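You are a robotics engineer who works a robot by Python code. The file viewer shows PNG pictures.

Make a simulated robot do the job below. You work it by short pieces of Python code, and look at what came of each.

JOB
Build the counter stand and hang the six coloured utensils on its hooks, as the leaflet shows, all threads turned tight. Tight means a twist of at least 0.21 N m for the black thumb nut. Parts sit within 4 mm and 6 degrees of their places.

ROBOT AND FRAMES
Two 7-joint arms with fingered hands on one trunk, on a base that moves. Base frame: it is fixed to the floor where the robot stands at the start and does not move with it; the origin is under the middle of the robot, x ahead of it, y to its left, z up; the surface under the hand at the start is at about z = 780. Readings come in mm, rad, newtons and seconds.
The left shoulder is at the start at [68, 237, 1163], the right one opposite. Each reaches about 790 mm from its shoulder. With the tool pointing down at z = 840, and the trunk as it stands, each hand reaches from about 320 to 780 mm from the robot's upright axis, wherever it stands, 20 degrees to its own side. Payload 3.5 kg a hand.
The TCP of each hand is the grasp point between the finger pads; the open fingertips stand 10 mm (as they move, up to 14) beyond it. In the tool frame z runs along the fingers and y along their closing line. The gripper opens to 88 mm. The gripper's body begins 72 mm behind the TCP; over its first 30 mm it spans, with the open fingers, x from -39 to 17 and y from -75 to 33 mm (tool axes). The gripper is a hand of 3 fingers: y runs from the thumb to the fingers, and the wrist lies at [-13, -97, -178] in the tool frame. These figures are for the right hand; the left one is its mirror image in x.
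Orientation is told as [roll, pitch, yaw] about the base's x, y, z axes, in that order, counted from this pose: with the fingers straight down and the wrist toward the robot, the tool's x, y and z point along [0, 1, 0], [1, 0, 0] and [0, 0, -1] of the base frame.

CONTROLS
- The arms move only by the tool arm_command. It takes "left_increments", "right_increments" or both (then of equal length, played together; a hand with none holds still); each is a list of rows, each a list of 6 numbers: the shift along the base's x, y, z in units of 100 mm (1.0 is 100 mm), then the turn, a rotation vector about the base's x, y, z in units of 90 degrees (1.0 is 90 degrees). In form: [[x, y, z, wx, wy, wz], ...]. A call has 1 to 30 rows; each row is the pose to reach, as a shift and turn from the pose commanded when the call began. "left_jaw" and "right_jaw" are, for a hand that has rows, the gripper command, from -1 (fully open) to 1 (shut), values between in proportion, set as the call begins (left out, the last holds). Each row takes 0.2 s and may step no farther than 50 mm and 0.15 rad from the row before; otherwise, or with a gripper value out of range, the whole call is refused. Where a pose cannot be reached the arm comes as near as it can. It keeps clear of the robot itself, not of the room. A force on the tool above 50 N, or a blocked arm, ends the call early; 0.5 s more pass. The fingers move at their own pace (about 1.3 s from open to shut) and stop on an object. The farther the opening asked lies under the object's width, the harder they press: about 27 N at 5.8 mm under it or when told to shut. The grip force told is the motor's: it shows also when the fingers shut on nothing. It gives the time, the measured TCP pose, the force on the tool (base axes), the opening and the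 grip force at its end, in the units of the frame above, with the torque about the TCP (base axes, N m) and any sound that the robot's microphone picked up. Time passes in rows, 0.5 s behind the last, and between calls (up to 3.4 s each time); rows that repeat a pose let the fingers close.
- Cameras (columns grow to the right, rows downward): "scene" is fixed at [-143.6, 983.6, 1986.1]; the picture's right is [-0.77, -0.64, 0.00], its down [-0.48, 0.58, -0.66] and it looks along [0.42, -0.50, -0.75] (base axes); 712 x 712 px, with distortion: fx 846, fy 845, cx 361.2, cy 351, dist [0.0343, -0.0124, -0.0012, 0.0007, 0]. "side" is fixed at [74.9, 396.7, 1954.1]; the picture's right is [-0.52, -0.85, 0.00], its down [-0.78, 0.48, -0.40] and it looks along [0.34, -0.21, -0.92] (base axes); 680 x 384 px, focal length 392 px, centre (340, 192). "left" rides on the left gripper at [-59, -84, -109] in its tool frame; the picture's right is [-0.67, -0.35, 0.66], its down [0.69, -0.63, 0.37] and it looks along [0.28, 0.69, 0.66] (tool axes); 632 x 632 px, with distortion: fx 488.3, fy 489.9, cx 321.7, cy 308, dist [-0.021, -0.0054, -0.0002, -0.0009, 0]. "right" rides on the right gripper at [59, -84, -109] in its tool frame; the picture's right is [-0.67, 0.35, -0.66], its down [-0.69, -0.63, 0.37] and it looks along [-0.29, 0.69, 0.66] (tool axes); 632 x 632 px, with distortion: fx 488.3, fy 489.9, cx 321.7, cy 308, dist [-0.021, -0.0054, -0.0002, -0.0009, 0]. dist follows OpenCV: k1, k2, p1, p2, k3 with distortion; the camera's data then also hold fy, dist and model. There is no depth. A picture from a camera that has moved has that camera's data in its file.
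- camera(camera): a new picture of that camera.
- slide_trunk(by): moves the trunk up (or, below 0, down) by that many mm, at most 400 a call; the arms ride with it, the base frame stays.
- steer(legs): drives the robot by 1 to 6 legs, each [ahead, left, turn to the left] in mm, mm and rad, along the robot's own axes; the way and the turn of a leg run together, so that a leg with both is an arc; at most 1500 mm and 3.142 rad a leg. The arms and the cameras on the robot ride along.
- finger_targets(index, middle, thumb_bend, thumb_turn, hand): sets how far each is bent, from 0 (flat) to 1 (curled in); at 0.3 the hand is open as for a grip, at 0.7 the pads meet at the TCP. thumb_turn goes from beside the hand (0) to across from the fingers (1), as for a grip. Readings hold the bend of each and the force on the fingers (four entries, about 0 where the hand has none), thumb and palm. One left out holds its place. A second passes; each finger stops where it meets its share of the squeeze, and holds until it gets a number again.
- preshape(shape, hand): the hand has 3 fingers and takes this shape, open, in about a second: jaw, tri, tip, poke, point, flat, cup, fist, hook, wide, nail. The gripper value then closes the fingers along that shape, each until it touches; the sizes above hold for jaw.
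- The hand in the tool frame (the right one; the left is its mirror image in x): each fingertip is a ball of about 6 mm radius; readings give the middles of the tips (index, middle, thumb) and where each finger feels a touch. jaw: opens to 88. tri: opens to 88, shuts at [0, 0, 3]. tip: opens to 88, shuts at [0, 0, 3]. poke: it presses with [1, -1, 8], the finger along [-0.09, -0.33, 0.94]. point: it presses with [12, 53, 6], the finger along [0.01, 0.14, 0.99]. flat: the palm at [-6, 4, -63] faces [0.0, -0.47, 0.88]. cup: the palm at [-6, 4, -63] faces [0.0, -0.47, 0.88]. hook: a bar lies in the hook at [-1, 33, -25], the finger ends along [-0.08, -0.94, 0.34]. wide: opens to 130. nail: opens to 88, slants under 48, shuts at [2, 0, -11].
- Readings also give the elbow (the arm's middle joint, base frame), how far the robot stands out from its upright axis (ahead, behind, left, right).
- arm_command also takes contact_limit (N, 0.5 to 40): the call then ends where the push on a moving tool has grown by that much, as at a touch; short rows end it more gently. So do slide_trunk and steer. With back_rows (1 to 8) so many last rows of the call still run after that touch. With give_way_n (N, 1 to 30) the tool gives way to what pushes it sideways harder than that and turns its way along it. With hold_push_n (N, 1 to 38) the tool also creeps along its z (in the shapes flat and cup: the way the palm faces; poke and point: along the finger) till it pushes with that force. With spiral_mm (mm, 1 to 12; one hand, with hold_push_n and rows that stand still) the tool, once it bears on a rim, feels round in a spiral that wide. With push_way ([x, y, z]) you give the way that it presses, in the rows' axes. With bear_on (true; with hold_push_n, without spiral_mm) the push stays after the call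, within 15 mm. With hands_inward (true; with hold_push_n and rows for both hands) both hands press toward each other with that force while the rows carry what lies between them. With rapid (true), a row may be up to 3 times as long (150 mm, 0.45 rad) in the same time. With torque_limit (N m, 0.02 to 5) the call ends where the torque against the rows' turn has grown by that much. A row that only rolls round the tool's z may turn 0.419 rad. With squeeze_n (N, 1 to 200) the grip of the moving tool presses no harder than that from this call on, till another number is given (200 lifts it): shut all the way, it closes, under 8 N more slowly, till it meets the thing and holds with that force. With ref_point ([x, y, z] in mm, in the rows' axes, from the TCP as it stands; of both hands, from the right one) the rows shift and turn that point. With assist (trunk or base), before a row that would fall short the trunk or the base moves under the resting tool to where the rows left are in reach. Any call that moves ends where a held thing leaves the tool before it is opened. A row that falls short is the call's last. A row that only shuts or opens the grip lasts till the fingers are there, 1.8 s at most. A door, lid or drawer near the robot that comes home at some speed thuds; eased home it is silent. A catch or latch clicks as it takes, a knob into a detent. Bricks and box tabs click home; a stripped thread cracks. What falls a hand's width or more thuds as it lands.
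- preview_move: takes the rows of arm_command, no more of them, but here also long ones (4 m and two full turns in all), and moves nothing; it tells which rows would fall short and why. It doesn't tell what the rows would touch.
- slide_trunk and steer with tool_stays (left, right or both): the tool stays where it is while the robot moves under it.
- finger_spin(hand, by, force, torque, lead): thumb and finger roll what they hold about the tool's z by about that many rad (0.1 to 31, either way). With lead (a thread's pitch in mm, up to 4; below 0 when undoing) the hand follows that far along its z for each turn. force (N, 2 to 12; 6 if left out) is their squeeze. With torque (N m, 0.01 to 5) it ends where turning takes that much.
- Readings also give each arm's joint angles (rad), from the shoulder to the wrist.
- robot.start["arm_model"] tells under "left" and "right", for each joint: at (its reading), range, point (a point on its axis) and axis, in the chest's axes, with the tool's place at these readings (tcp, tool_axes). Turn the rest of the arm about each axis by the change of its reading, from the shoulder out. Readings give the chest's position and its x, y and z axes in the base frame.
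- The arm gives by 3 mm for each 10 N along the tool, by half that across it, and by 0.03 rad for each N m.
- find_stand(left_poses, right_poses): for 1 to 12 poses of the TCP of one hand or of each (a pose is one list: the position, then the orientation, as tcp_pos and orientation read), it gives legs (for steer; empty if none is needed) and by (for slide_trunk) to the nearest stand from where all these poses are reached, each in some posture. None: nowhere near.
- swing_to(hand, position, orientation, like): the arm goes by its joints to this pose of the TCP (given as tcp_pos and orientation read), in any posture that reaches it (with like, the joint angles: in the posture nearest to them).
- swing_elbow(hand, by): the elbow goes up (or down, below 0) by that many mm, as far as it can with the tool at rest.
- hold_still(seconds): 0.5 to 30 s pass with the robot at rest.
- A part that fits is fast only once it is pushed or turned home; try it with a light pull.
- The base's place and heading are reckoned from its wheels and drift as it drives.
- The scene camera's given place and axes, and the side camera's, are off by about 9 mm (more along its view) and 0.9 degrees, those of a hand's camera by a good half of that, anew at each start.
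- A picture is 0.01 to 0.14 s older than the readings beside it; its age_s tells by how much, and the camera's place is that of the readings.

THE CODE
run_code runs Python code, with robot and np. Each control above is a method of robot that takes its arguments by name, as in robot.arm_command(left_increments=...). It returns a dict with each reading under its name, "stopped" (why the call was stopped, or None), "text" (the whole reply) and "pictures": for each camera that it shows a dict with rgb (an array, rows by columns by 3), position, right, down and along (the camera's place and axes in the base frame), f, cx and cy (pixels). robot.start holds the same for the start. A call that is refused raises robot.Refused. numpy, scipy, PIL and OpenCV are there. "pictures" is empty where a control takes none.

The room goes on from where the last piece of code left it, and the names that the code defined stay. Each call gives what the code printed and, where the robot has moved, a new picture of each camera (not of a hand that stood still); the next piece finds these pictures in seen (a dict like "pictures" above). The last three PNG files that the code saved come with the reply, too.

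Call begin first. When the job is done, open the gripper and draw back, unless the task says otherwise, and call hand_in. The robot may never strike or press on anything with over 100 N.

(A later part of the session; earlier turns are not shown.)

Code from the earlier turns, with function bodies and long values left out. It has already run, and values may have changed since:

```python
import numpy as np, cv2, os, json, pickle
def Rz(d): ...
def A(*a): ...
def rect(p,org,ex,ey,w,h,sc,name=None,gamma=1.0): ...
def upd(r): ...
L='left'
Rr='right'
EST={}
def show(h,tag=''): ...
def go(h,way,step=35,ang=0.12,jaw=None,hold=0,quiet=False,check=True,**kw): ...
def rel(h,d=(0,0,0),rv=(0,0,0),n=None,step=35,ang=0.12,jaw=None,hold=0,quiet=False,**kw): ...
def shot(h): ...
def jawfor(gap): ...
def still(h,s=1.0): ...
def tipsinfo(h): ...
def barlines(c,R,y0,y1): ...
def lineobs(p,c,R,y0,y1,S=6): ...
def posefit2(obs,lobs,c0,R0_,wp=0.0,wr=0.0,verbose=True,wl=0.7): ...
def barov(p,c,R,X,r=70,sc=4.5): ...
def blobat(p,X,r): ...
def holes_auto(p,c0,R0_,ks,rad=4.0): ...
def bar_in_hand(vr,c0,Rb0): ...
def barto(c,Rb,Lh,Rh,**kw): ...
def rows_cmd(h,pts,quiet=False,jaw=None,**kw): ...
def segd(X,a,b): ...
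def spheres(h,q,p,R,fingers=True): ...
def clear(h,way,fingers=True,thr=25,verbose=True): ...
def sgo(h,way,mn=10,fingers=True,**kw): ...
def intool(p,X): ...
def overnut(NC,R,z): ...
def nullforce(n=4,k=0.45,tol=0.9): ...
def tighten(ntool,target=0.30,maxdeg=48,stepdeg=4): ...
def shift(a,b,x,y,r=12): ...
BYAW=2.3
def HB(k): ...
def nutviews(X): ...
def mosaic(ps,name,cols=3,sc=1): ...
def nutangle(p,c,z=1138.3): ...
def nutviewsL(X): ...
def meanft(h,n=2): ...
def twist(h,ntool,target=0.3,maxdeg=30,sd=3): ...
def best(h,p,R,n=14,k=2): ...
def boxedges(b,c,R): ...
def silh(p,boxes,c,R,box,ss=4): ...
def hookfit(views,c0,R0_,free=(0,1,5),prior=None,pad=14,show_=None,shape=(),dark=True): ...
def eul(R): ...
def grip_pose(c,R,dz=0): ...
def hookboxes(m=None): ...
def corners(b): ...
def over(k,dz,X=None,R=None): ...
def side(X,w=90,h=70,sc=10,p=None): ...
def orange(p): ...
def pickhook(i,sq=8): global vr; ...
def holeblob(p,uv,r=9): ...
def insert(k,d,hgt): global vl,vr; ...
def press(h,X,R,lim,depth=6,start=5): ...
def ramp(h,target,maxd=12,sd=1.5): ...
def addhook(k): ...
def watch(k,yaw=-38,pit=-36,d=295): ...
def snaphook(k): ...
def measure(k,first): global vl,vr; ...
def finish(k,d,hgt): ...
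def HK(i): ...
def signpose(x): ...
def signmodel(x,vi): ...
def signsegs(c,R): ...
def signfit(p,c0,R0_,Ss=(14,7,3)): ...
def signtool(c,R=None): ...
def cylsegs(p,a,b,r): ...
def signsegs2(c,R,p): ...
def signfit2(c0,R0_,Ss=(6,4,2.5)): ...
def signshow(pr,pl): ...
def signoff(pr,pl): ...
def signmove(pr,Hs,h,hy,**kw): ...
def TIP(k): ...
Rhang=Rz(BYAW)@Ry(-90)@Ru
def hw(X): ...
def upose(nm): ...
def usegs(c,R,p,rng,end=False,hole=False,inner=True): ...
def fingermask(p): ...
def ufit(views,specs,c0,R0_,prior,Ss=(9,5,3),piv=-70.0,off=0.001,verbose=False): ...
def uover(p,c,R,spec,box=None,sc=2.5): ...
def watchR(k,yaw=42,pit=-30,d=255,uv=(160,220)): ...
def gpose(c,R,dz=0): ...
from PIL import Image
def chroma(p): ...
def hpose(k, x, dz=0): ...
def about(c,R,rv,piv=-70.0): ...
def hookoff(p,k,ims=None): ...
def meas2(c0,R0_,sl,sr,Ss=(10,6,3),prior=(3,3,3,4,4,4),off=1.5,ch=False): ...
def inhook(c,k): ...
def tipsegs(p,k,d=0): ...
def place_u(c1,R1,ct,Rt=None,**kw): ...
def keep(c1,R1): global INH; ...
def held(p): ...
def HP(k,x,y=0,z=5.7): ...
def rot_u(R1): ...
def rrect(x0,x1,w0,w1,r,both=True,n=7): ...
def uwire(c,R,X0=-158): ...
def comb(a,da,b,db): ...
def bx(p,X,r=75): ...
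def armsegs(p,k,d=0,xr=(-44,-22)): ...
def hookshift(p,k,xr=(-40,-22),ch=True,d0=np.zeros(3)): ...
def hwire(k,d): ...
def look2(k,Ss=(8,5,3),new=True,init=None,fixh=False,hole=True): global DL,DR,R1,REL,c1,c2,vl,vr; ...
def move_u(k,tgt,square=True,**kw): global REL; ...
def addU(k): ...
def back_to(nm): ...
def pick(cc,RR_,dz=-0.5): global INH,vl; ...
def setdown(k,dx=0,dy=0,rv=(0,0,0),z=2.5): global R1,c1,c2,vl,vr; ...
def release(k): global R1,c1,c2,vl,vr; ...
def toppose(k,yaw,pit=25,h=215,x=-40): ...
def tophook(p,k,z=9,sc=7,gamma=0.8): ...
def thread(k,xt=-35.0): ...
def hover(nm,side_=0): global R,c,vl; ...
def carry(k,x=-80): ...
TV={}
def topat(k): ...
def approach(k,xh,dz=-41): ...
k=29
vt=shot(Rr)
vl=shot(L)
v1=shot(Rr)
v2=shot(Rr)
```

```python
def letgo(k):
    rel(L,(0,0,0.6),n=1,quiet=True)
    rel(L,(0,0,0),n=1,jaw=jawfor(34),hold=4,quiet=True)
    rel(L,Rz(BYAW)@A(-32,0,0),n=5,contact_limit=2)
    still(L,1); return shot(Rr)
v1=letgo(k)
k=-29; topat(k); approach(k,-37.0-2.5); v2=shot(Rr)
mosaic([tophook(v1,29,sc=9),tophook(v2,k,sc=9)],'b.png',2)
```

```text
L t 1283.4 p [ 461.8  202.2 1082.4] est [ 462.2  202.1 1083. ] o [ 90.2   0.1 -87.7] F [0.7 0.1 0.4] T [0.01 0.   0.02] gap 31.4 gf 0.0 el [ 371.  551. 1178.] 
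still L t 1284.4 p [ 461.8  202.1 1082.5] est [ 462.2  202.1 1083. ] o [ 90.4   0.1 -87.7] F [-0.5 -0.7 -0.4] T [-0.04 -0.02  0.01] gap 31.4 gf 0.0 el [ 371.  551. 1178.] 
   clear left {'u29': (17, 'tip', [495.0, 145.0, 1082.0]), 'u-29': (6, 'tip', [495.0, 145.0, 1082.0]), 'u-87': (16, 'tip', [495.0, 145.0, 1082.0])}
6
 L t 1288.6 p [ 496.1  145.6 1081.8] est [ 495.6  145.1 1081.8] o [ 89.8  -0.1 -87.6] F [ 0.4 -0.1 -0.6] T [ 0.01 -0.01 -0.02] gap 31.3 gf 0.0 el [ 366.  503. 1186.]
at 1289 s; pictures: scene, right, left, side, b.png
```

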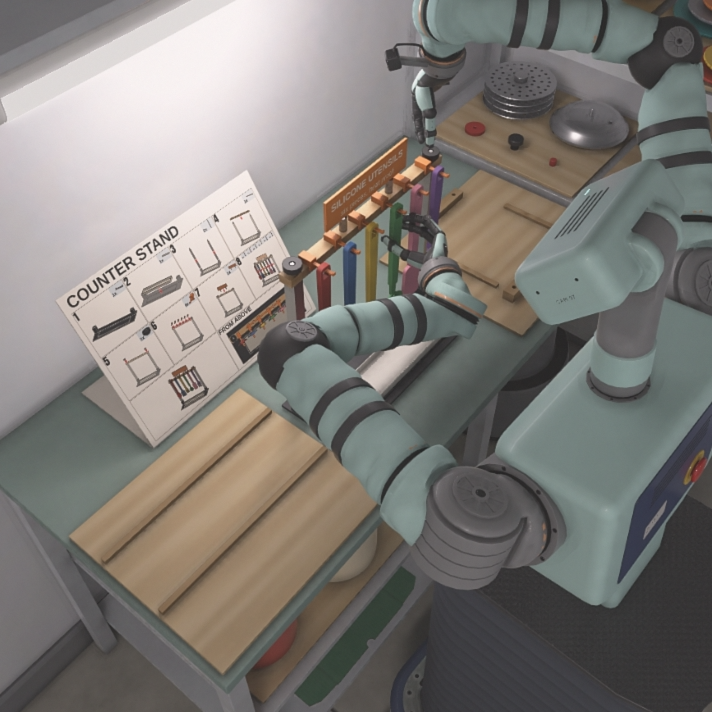

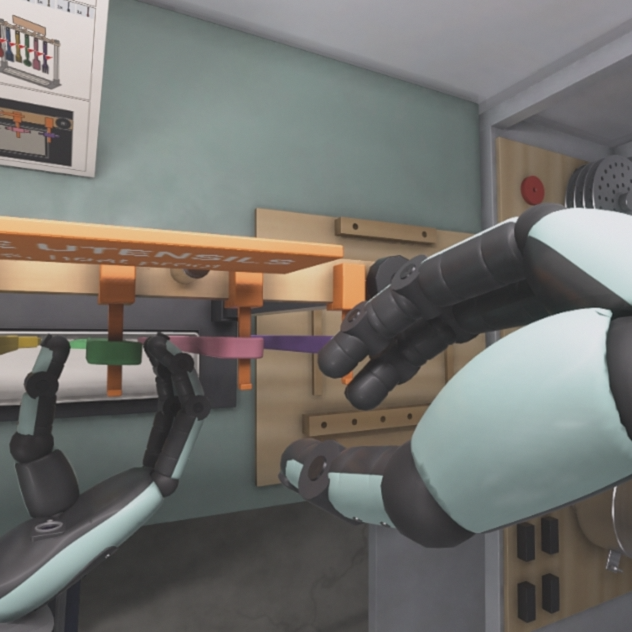

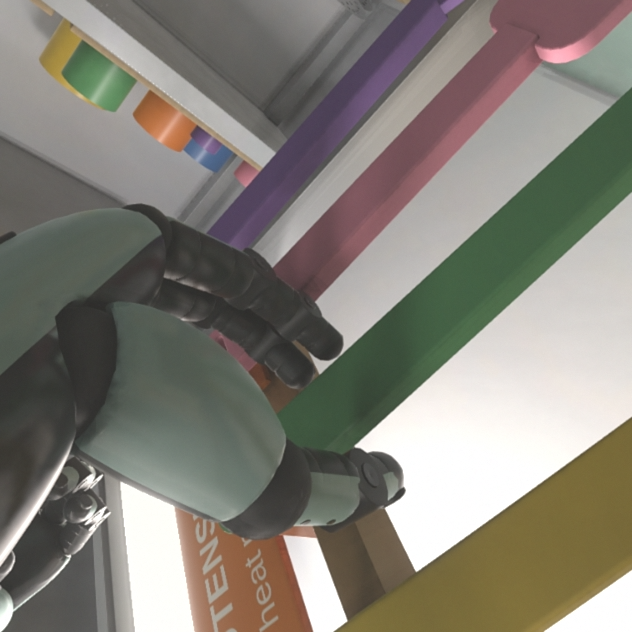

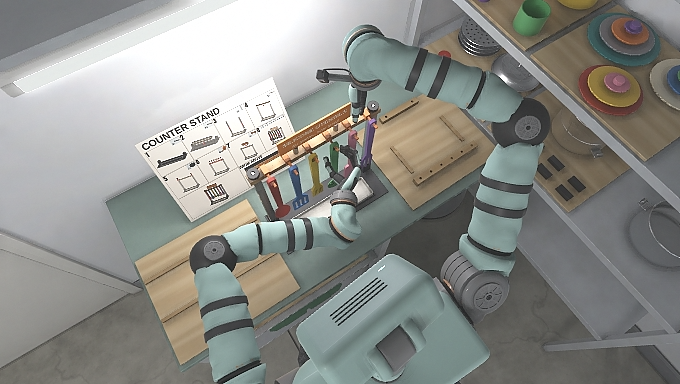

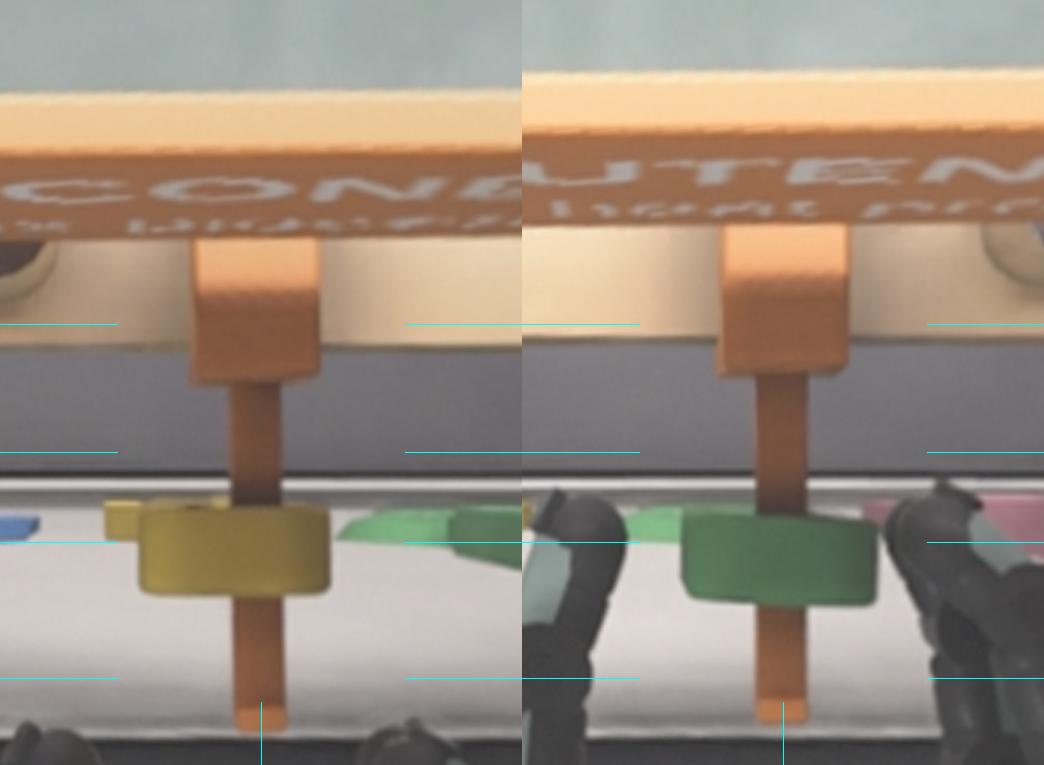

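```python
rel(L,Rz(BYAW)@A(-1.3,0,0),n=2,quiet=True)
rel(L,(0,0,0),n=1,jaw=1.0,squeeze_n=7,hold=7); tipsinfo(L)
v1=shot(Rr)
rel(L,(0,0,2),n=2,quiet=True); rel(L,Rz(BYAW)@A(2.5,-0.5,0),(0,0,2.3),n=3,contact_limit=2)
v2=shot(Rr)
mosaic([tophook(v1,k,sc=9),tophook(v2,k,sc=9)],'b.png',2)
```

```text
L t 1291.4 p [ 493.8  143.8 1082.6] est [ 494.1  144.5 1082.2] o [ 89.8  -0.1 -87.7] F [ 0.2  0.4 -0.2] T [ 0.02 -0.02 -0.01] gap 17.5 gf 7.2 el [ 366.  503. 1186.] 
   tips [[-4.9, 13.8, 3.4], [8.8, 15.1, 3.1], [0.2, -14.0, 2.3]] ff [4.3, 2.4, 0.1, 0.1, 6.5, 0.0] bend [0.62, 0.62, 0.62, 1.0]
 L t 1293.6 p [ 496.1  144.8 1085.1] est [ 496.4  144.3 1084.5] o [ 89.7  -0.2 -85.4] F [0.  0.4 0. ] T [0.01 0.   0.05] gap 16.6 gf 7.4 el [ 365.  499. 1184.]
at 1294 s; pictures: scene, left, side, b.png
```

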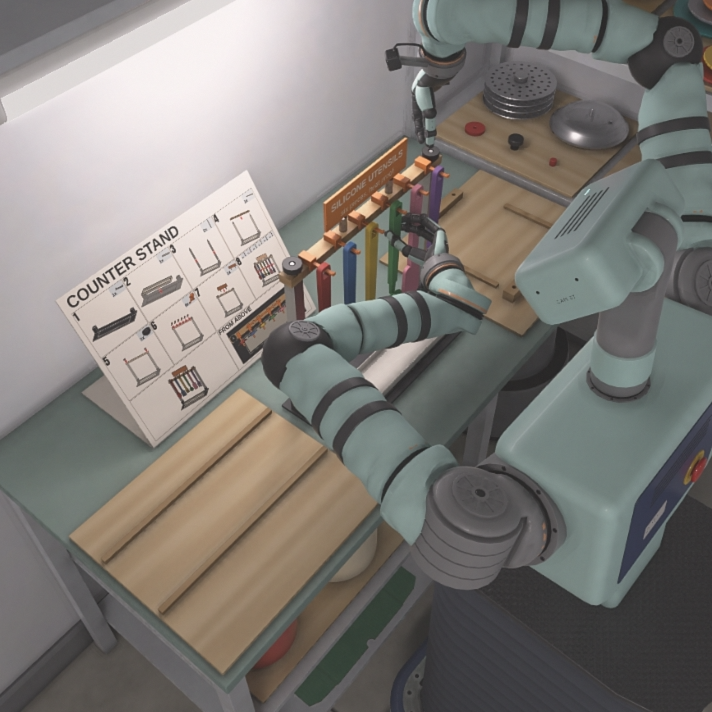

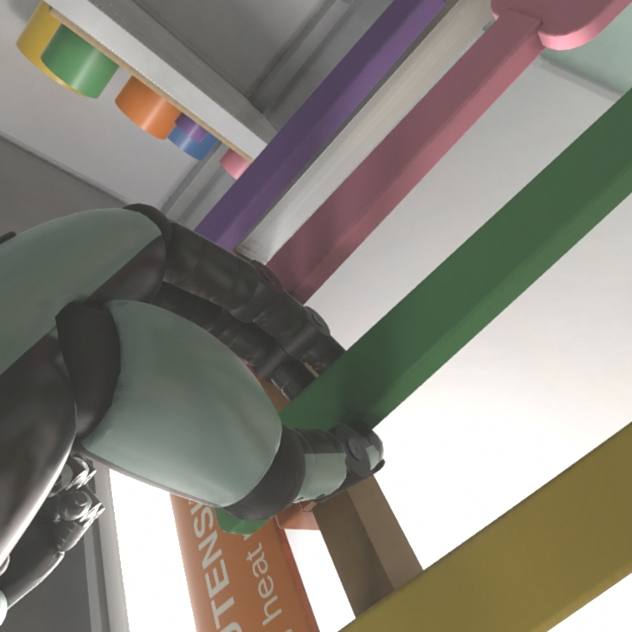

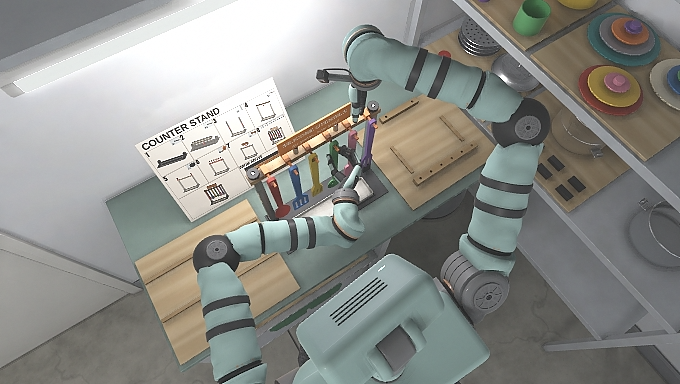

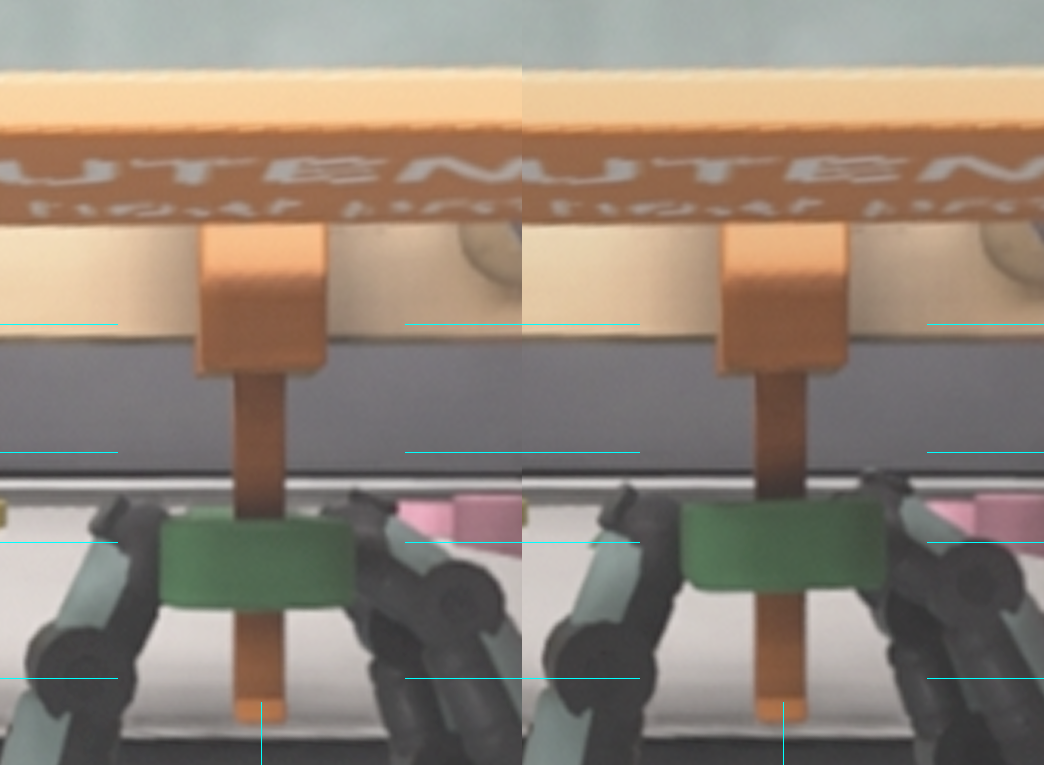

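```python
def letgo(k):
    rel(L,(0,0,0.4),n=1,quiet=True)
    rel(L,(0,0,0),n=1,jaw=1.0,squeeze_n=2,hold=5,quiet=True); tipsinfo(L)
    v=shot(Rr)
    rel(L,(0,0,0),n=1,jaw=jawfor(36),hold=4,quiet=True)
    rel(L,Rz(BYAW)@A(-32,0,0),n=5,contact_limit=2)
    still(L,1); return v,shot(Rr)
rel(L,Rz(BYAW)@A(0.6,0,0),n=1,quiet=True)
rel(L,(0,0,-2.6),n=5,contact_limit=1.2)
v0=shot(Rr)
v1,v2=letgo(k)
mosaic([tophook(v,k,sc=9) for v in(v0,v1,v2)],'b.png',3)
```

```text
L t 1295.6 p [ 497.   144.5 1081.2] est [ 496.9  144.4 1081.4] o [ 89.7   0.  -85.5] F [-0.1 -0.5  0.3] T [0.   0.   0.02] gap 16.3 gf 7.0 el [ 363.  498. 1180.] 
   tips [[-5.3, 15.1, 3.1], [9.4, 14.6, 3.8], [0.6, -16.1, 2.2]] ff [1.5, 0.8, 0.1, 0.0, 2.3, 0.1] bend [0.62, 0.61, 0.62, 1.0]
 L t 1301.5 p [ 463.2  144.1 1082.2] est [ 464.8  143.4 1081.8] o [ 89.7   0.  -85.5] F [ 0.3 -0.4  0.7] T [ 0.    0.   -0.01] gap 33.5 gf 0.1 el [ 363.  492. 1170.] 
still L t 1302.5 p [ 463.2  144.1 1082.2] est [ 464.8  143.4 1081.8] o [ 89.7   0.  -85.5] F [ 0.9 -0.2  0.3] T [0.01 0.   0.04] gap 33.5 gf 0.0 el [ 363.  492. 1170.]
at 1302 s; pictures: scene, left, side, b.png
```

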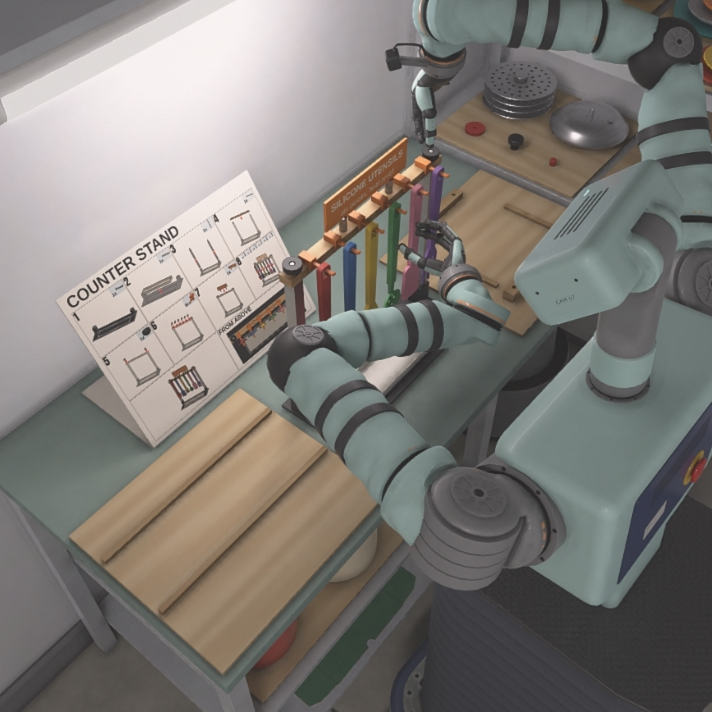

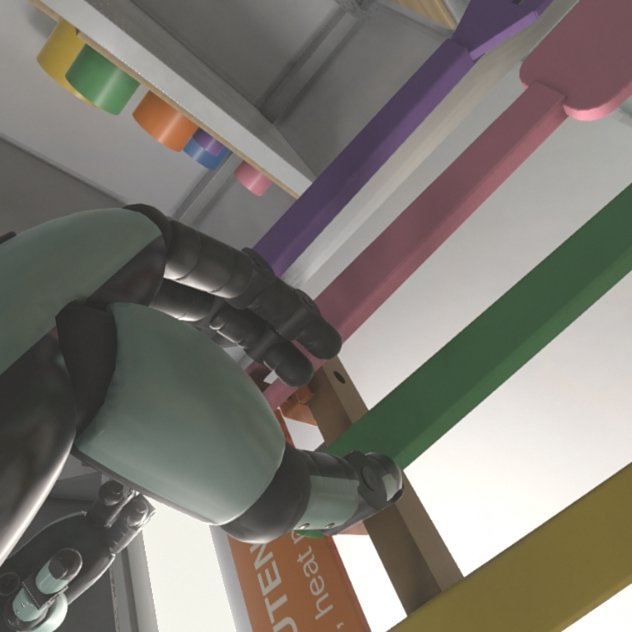

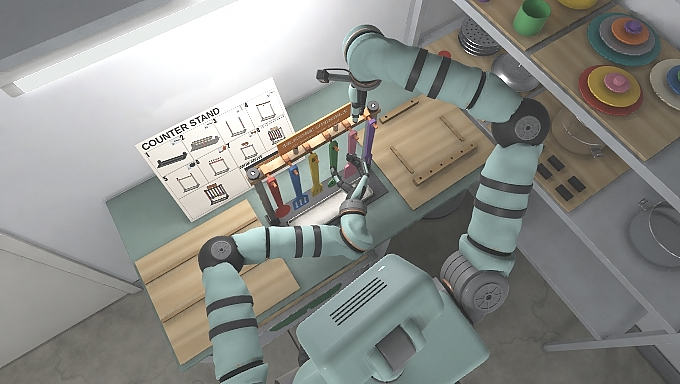

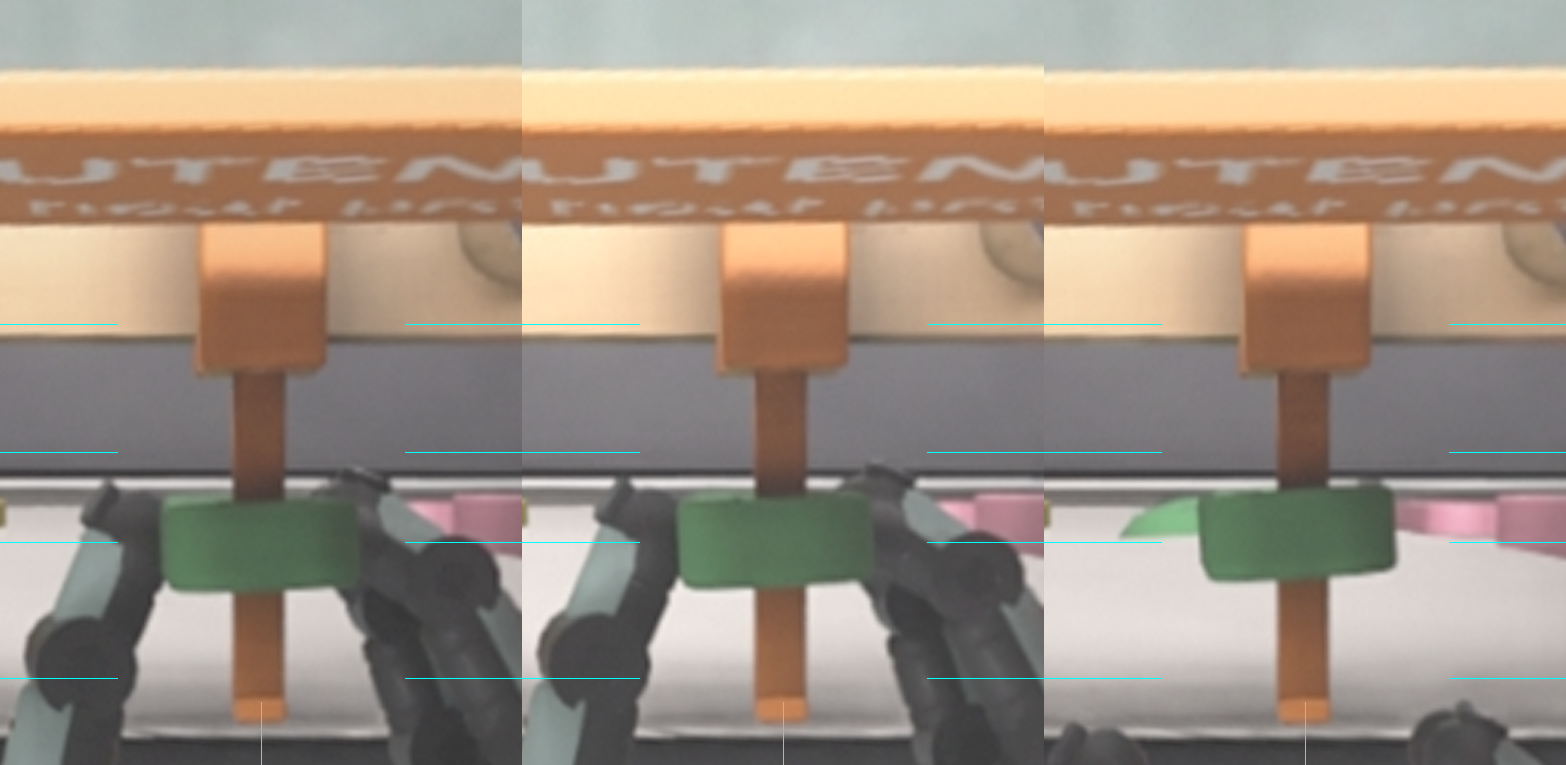

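```python
tp=A(497.0,144.2,1081.8); Rg=Rz(-1.5)@Rhang
go(L,(tp+Rz(BYAW)@A(-30,0,0),Rg),quiet=True)
go(L,(tp,Rg),step=5,contact_limit=2)
v0=shot(Rr)
rel(L,(0,0,0),n=1,jaw=1.0,squeeze_n=7,hold=7); tipsinfo(L)
rel(L,(0,0,1.5),n=2,quiet=True)
v1=shot(Rr)
mosaic([tophook(v,k,sc=9) for v in(v0,v1)],'b.png',3)
```

```text
L t 1304.9 p [ 495.9  145.5 1082.4] est [ 496.7  144.5 1082. ] o [ 90.1   0.1 -88.9] F [-0.3 -0.1 -0.2] T [ 0.02 -0.01  0.  ] gap 33.7 gf 0.0 el [ 368.  508. 1188.] 
 L t 1307.4 p [ 495.7  145.3 1082.3] est [ 496.5  144.7 1082. ] o [ 90.1   0.1 -89. ] F [-0.1  0.6  0.2] T [-0.01 -0.02  0.01] gap 16.9 gf 7.1 el [ 368.  508. 1188.] 
   tips [[-4.7, 12.8, 2.7], [9.4, 13.4, 3.0], [0.2, -16.6, 2.5]] ff [4.5, 2.5, 0.0, 0.0, 7.0, 0.0] bend [0.64, 0.63, 0.61, 1.0]
at 1308 s; pictures: scene, left, side, b.png
```

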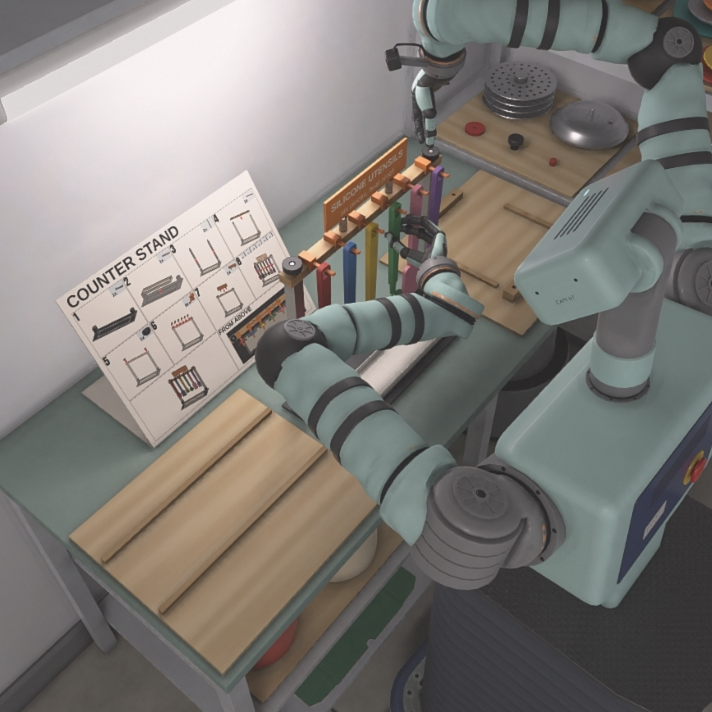

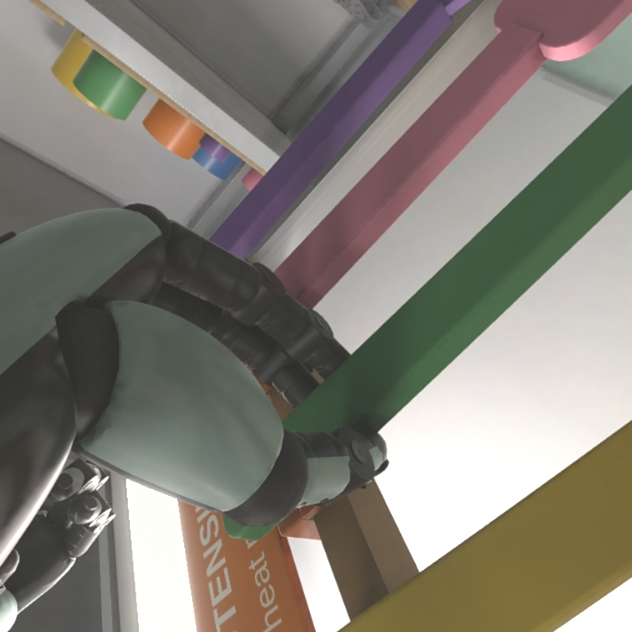

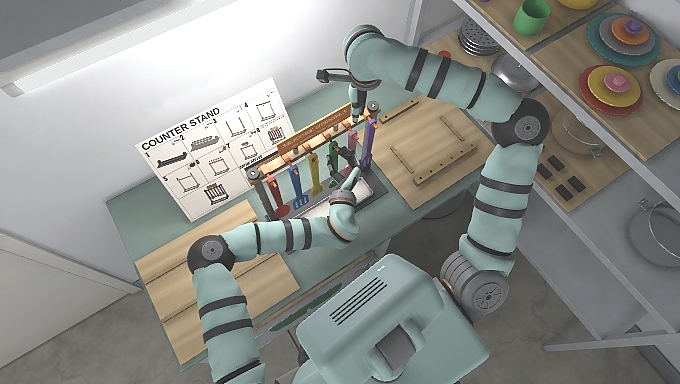

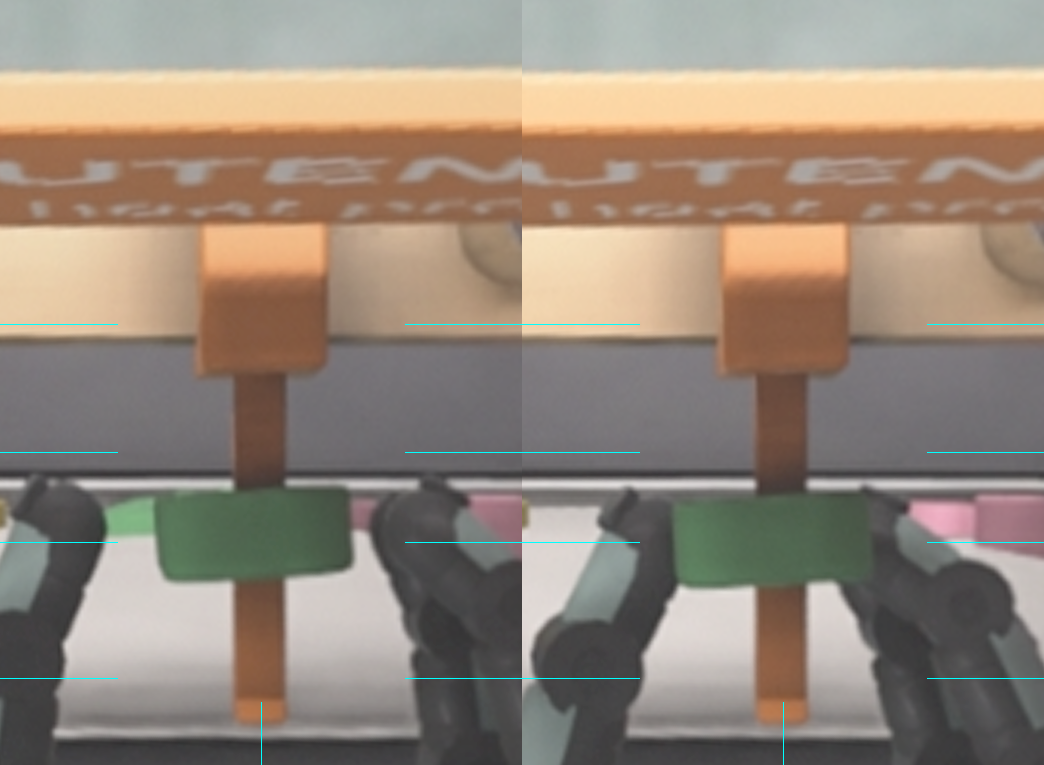

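```python
rel(L,Rz(BYAW)@A(0,-1.2,0),(0,0,-2.5),n=3,quiet=True)
rel(L,(0,0,-2.2),n=5,contact_limit=1.2)
v0=shot(Rr)
v1,v2=letgo(k)
mosaic([tophook(v,k,sc=9) for v in(v0,v1,v2)],'b.png',3)
```

```text
L t 1310.1 p [ 495.9  143.  1081.8] est [ 496.3  143.2 1081.4] o [ 89.8   0.1 -91.8] F [ 0.3 -0.4  0.2] T [0.01 0.01 0.04] gap 16.5 gf 7.1 el [ 366.  510. 1195.] 
   tips [[-5.5, 12.7, 3.3], [9.9, 14.4, 3.7], [0.4, -16.8, 2.6]] ff [1.8, 1.0, 0.1, 0.0, 2.8, 0.0] bend [0.64, 0.63, 0.61, 1.0]
 L t 1315.6 p [ 465.3  141.6 1081.3] est [ 464.4  141.7 1081.5] o [ 89.8   0.  -91.8] F [0.  0.1 0.8] T [ 0.01 -0.02  0.01] gap 33.7 gf 0.0 el [ 367.  503. 1186.] 
still L t 1316.6 p [ 465.2  142.  1081.7] est [ 464.4  141.7 1081.5] o [ 89.8   0.1 -91.7] F [ 0.2 -0.1  1. ] T [0.01 0.01 0.  ] gap 33.7 gf 0.1 el [ 368.  505. 1187.]
at 1317 s; pictures: scene, left, side, b.png
```

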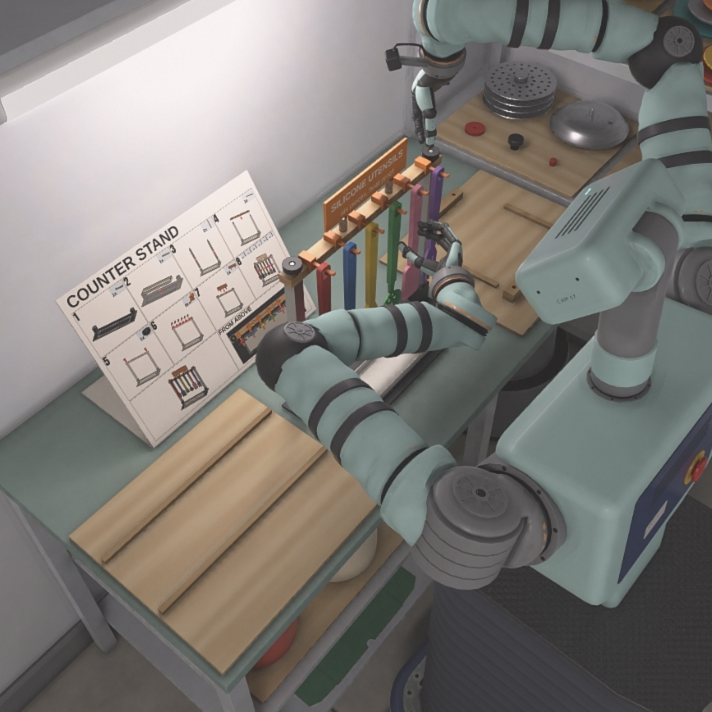

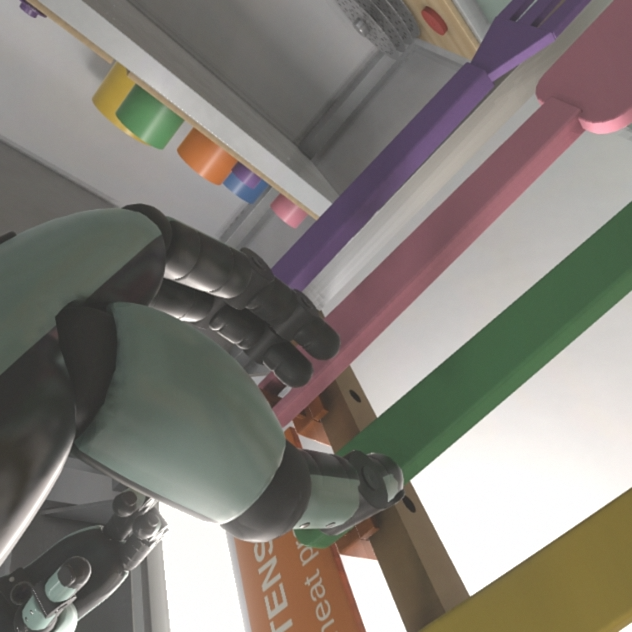

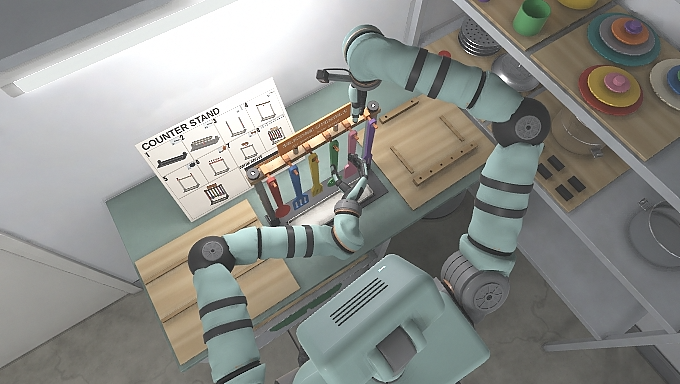

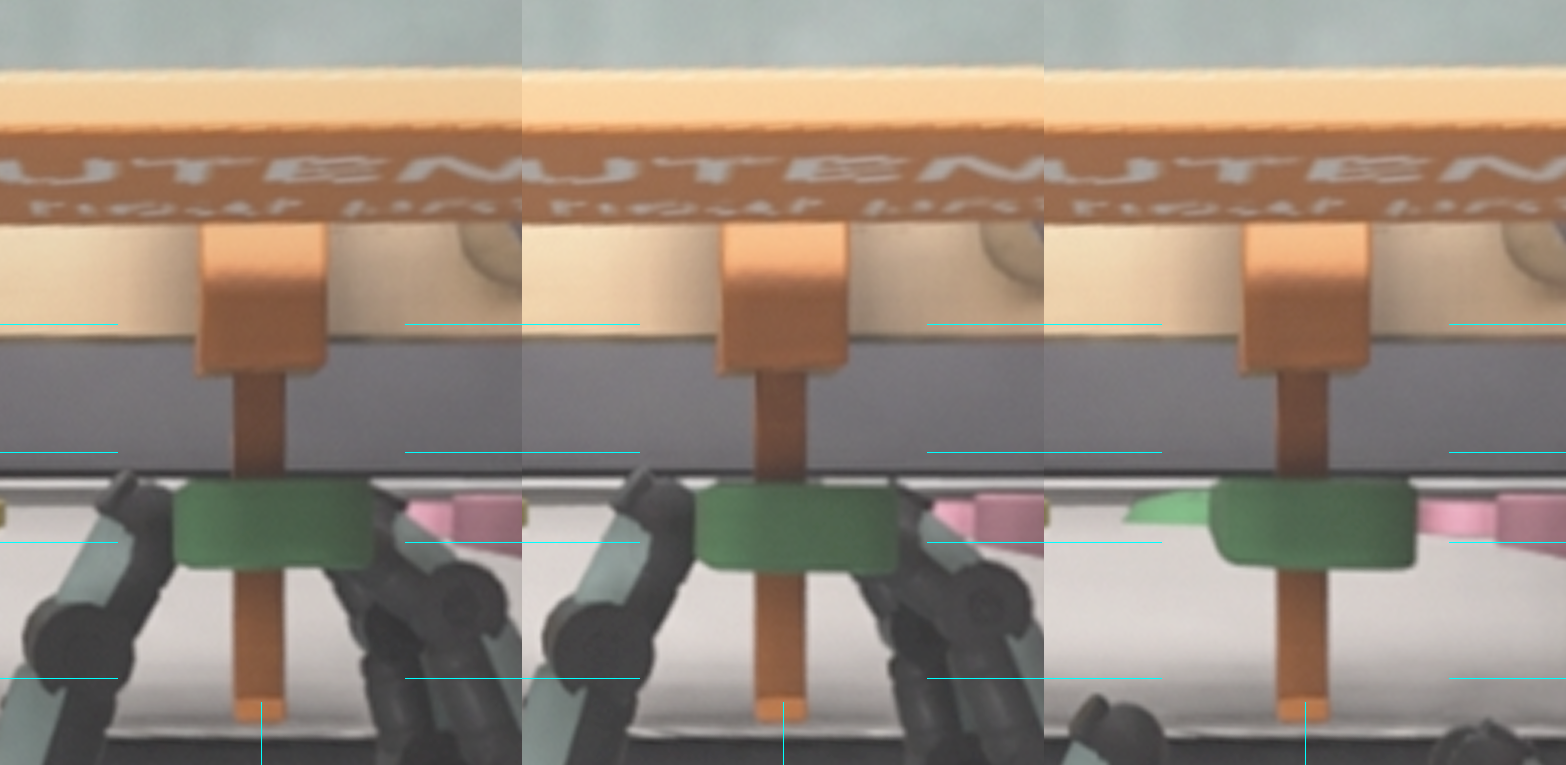

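```python
src='''
def topmeas(p,k,sc=9,verbose=True):
    X=Rz(BYAW)@A(1,0,0); Y=Rz(BYAW)@A(0,1,0)
    o=cv2.GaussianBlur(rect(p,HP(k,20,29,9),-Y,-X,58,85,sc).astype(np.float32),(0,0),1.5)+4
    ch=o/o.sum(2,keepdims=True)
    def cross(prof,i0,step,n=200):
        c0=prof[i0]; idx=i0+step*np.arange(n); idx=idx[(idx>=0)&(idx<len(prof))]
        d=np.linalg.norm(prof[idx]-c0,axis=1); cn=np.linalg.norm(c0-1/3); j=np.argmax(d>0.5*cn)
        return idx[j]
    org=np.clip((ch[...,0]-ch[...,2]-0.12)/0.1,0,1)*(ch[...,0]-ch[...,1]>0.07)
    rows=org[630:680,200:330].mean(0); ac=200+(rows*np.arange(130)).sum()/rows.sum(); a=int(round(ac))
    tip=cross(ch[:,a-12:a+13].mean(1),670,1,90)
    col=lambda c,w=4: ch[:,c-w:c+w+1].mean(1)
    sat=np.linalg.norm(col(a+45)-1/3,axis=1)[470:600]; r0=470+int(np.argmax(cv2.blur(sat[:,None],(1,50))[:,0]))
    right=cross(ch[r0-10:r0+11].mean(0),a+35,1,120)
    cs=np.arange(right-170,right-25,6); cs=cs[np.abs(cs-ac)>34]
    fr=np.array([cross(col(c,3),r0,1,110) for c in cs],float)
    pf=np.polyfit(cs,fr,1); front=np.polyval(pf,ac)
    x=-55.4+(tip-front)/sc+5.0; y=-((right-ac)/sc-10.9); tw=-np.degrees(np.arctan(pf[0]))
    if verbose: print(k,'x %.1f y %.1f twist %.1f'%(x,y,tw),'(tip',tip,'front',round(front),'right',right,'arm',round(ac),'res %.1f)'%np.std(fr-np.polyval(pf,cs)))
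    return A(x,y,tw)
'''
open('lib14.py','w').write(src); exec(src)
for kk in(145,87,29,-29,-87,-145): topmeas(TV[kk],kk)
for v in(v0,v1,v2): topmeas(v,-29)
```

```text
145 x -34.9 y 1.3 twist -0.7 (tip 722 front 582 right 353 arm 266 res 0.4)
87 x -36.7 y 0.9 twist 0.2 (tip 719 front 595 right 352 arm 262 res 0.4)
29 x -31.3 y 1.2 twist -0.7 (tip 719 front 547 right 355 arm 268 res 0.4)
-29 x -36.6 y 0.6 twist -2.9 (tip 721 front 597 right 354 arm 261 res 0.4)
-87 x -35.4 y 2.0 twist -1.5 (tip 714 front 579 right 338 arm 258 res 0.4)
-145 x -34.6 y 0.2 twist -0.3 (tip 723 front 581 right 355 arm 259 res 0.9)
-29 x -32.9 y -1.4 twist -0.6 (tip 724 front 567 right 369 arm 258 res 1.7)
-29 x -33.3 y -2.0 twist -2.2 (tip 723 front 569 right 373 arm 257 res 1.7)
-29 x -32.9 y -1.2 twist -1.7 (tip 723 front 565 right 366 arm 257 res 0.5)
at 1317 s; pictures: none, as the robot has not moved
```

```python
src='''
def tm(k,n=1):
    global vt
    vt=shot(Rr); m=topmeas(vt,k,verbose=False)-A(0.3,0.35,0); return m
def trim(k,tgt=A(-34.8,-0.3,-0.5),its=4):
    """the handle is held and rests on the arm"""
    ims=[]
    for it in range(its):
        m=tm(k); e=tgt-m; print(' resting',m.round(1)); ims.append(tophook(vt,k,sc=6))
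        if abs(e[0])<0.8 and abs(e[1])<0.8 and abs(e[2])<1.4: break
        rel(L,(0,0,1.8),n=2,quiet=True)
        for j in range(2):
            m=tm(k); e=tgt-m; print('   lifted',m.round(1))
            assert np.abs(e[:2]).max()<5 and abs(e[2])<8
            if abs(e[0])<0.5 and abs(e[1])<0.5 and abs(e[2])<1.0: break
            rel(L,Rz(BYAW)@A(e[0],e[1],0)*0.85,(0,0,e[2]*0.7),n=2,quiet=True)
        rel(L,(0,0,-1.9),n=3,quiet=True)
    return ims
def grip():
    rel(L,(0,0,0),n=1,jaw=1.0,squeeze_n=7,hold=7,quiet=True); tipsinfo(L)
'''
open('lib15.py','w').write(src); exec(src)
tp=A(498.0,142.5,1081.8); Rg=Rz(-1.5)@Rhang
go(L,(tp+Rz(BYAW)@A(-30,0,0),Rg),quiet=True)
r=go(L,(tp,Rg),step=5,contact_limit=2); assert not r['stopped']
grip(); ims=trim(k); show(L)
mosaic(ims,'b.png',4)
```

```text
L t 1318.8 p [ 498.1  142.4 1082.1] est [ 498.   142.5 1081.9] o [ 90.2  -0.2 -89.2] F [0.1 0.5 0.1] T [-0.01  0.01 -0.03] gap 33.7 gf 0.0 el [ 365.  506. 1189.] 
   tips [[-5.4, 14.8, 2.7], [8.9, 14.1, 3.9], [0.2, -16.1, 2.4]] ff [4.0, 3.2, 0.0, 0.1, 7.2, 0.0] bend [0.63, 0.62, 0.63, 1.0]
 resting [-33.5  -1.2   0.2]
   lifted [-32.6  -2.   -0. ]
   lifted [-34.6   0.4  -0.1]
 resting [-34.6   0.5  -0.7]
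 L t 1324.5 p [ 496.5  144.2 1081.5] est [ 496.1  143.2 1081.8] o [ 90.1  -0.1 -89.7] F [-0.2  0.1 -0.8] T [ 0.02  0.01 -0.05] gap 15.6 gf 7.1 el [ 368.  508. 1191.]
at 1324 s; pictures: scene, left, side, b.png
```

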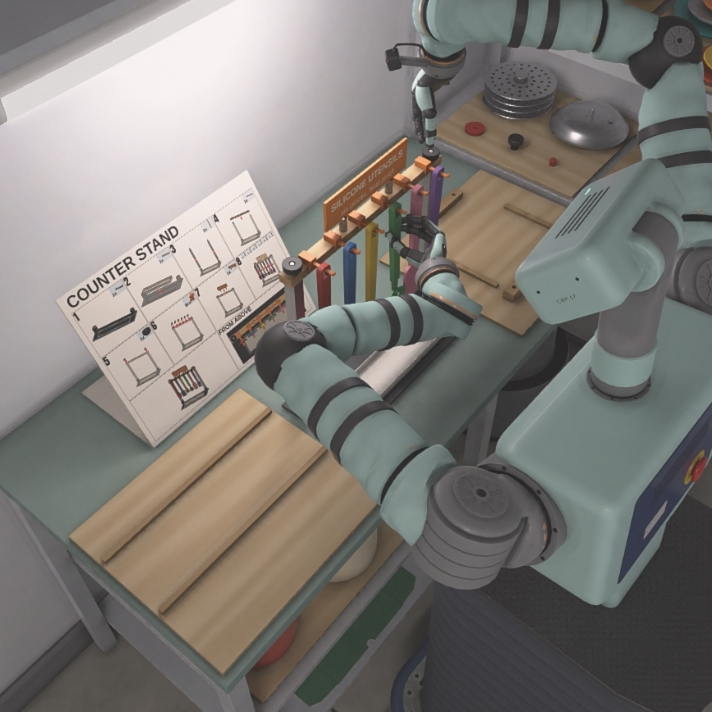

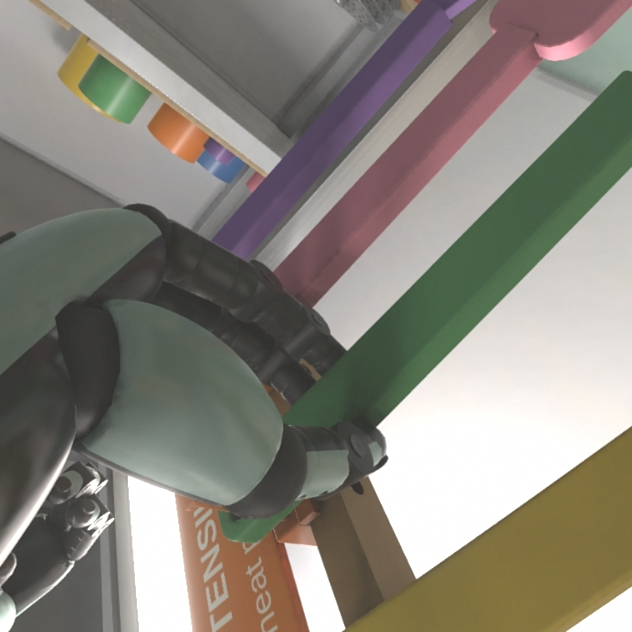

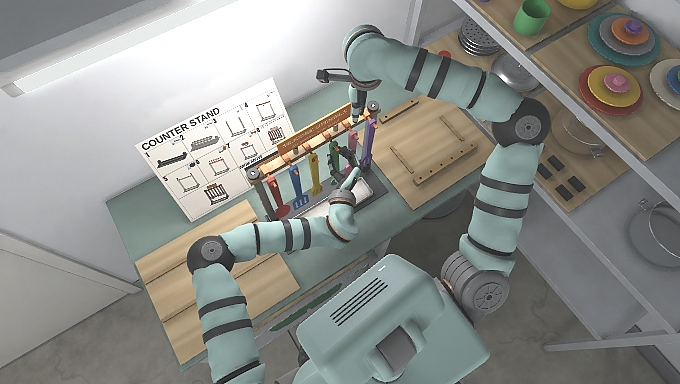

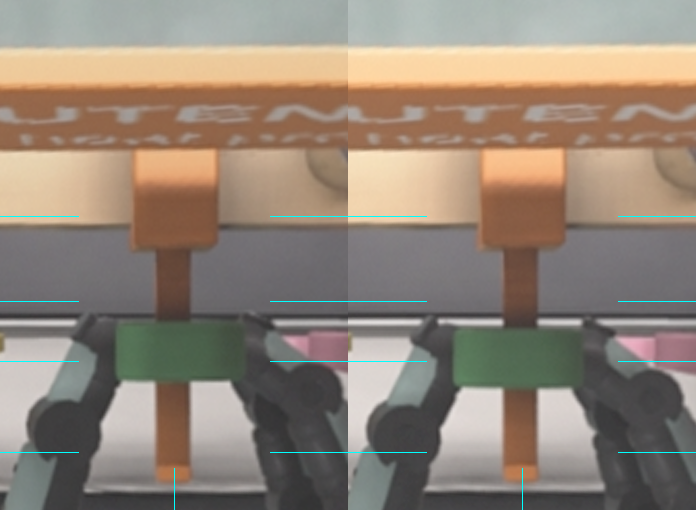

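```python
def letgo(k):
    rel(L,(0,0,0),n=1,jaw=1.0,squeeze_n=2,hold=5,quiet=True); print(' eased',tm(k).round(1))
    rel(L,(0,0,0),n=1,jaw=jawfor(36),hold=4,quiet=True)
    rel(L,Rz(BYAW)@A(-32,0,0),n=5,contact_limit=2,quiet=True)
    upd(robot.hold_still(seconds=1.5)); m=tm(k); print(' free',m.round(1)); return m
m=letgo(k); tophook(vt,k,sc=9).save('b.png')
```

```text
eased [-35.1   0.3  -1.2]
 free [-33.3   0.5   0.8]
at 1331 s; pictures: scene, left, side, b.png
```

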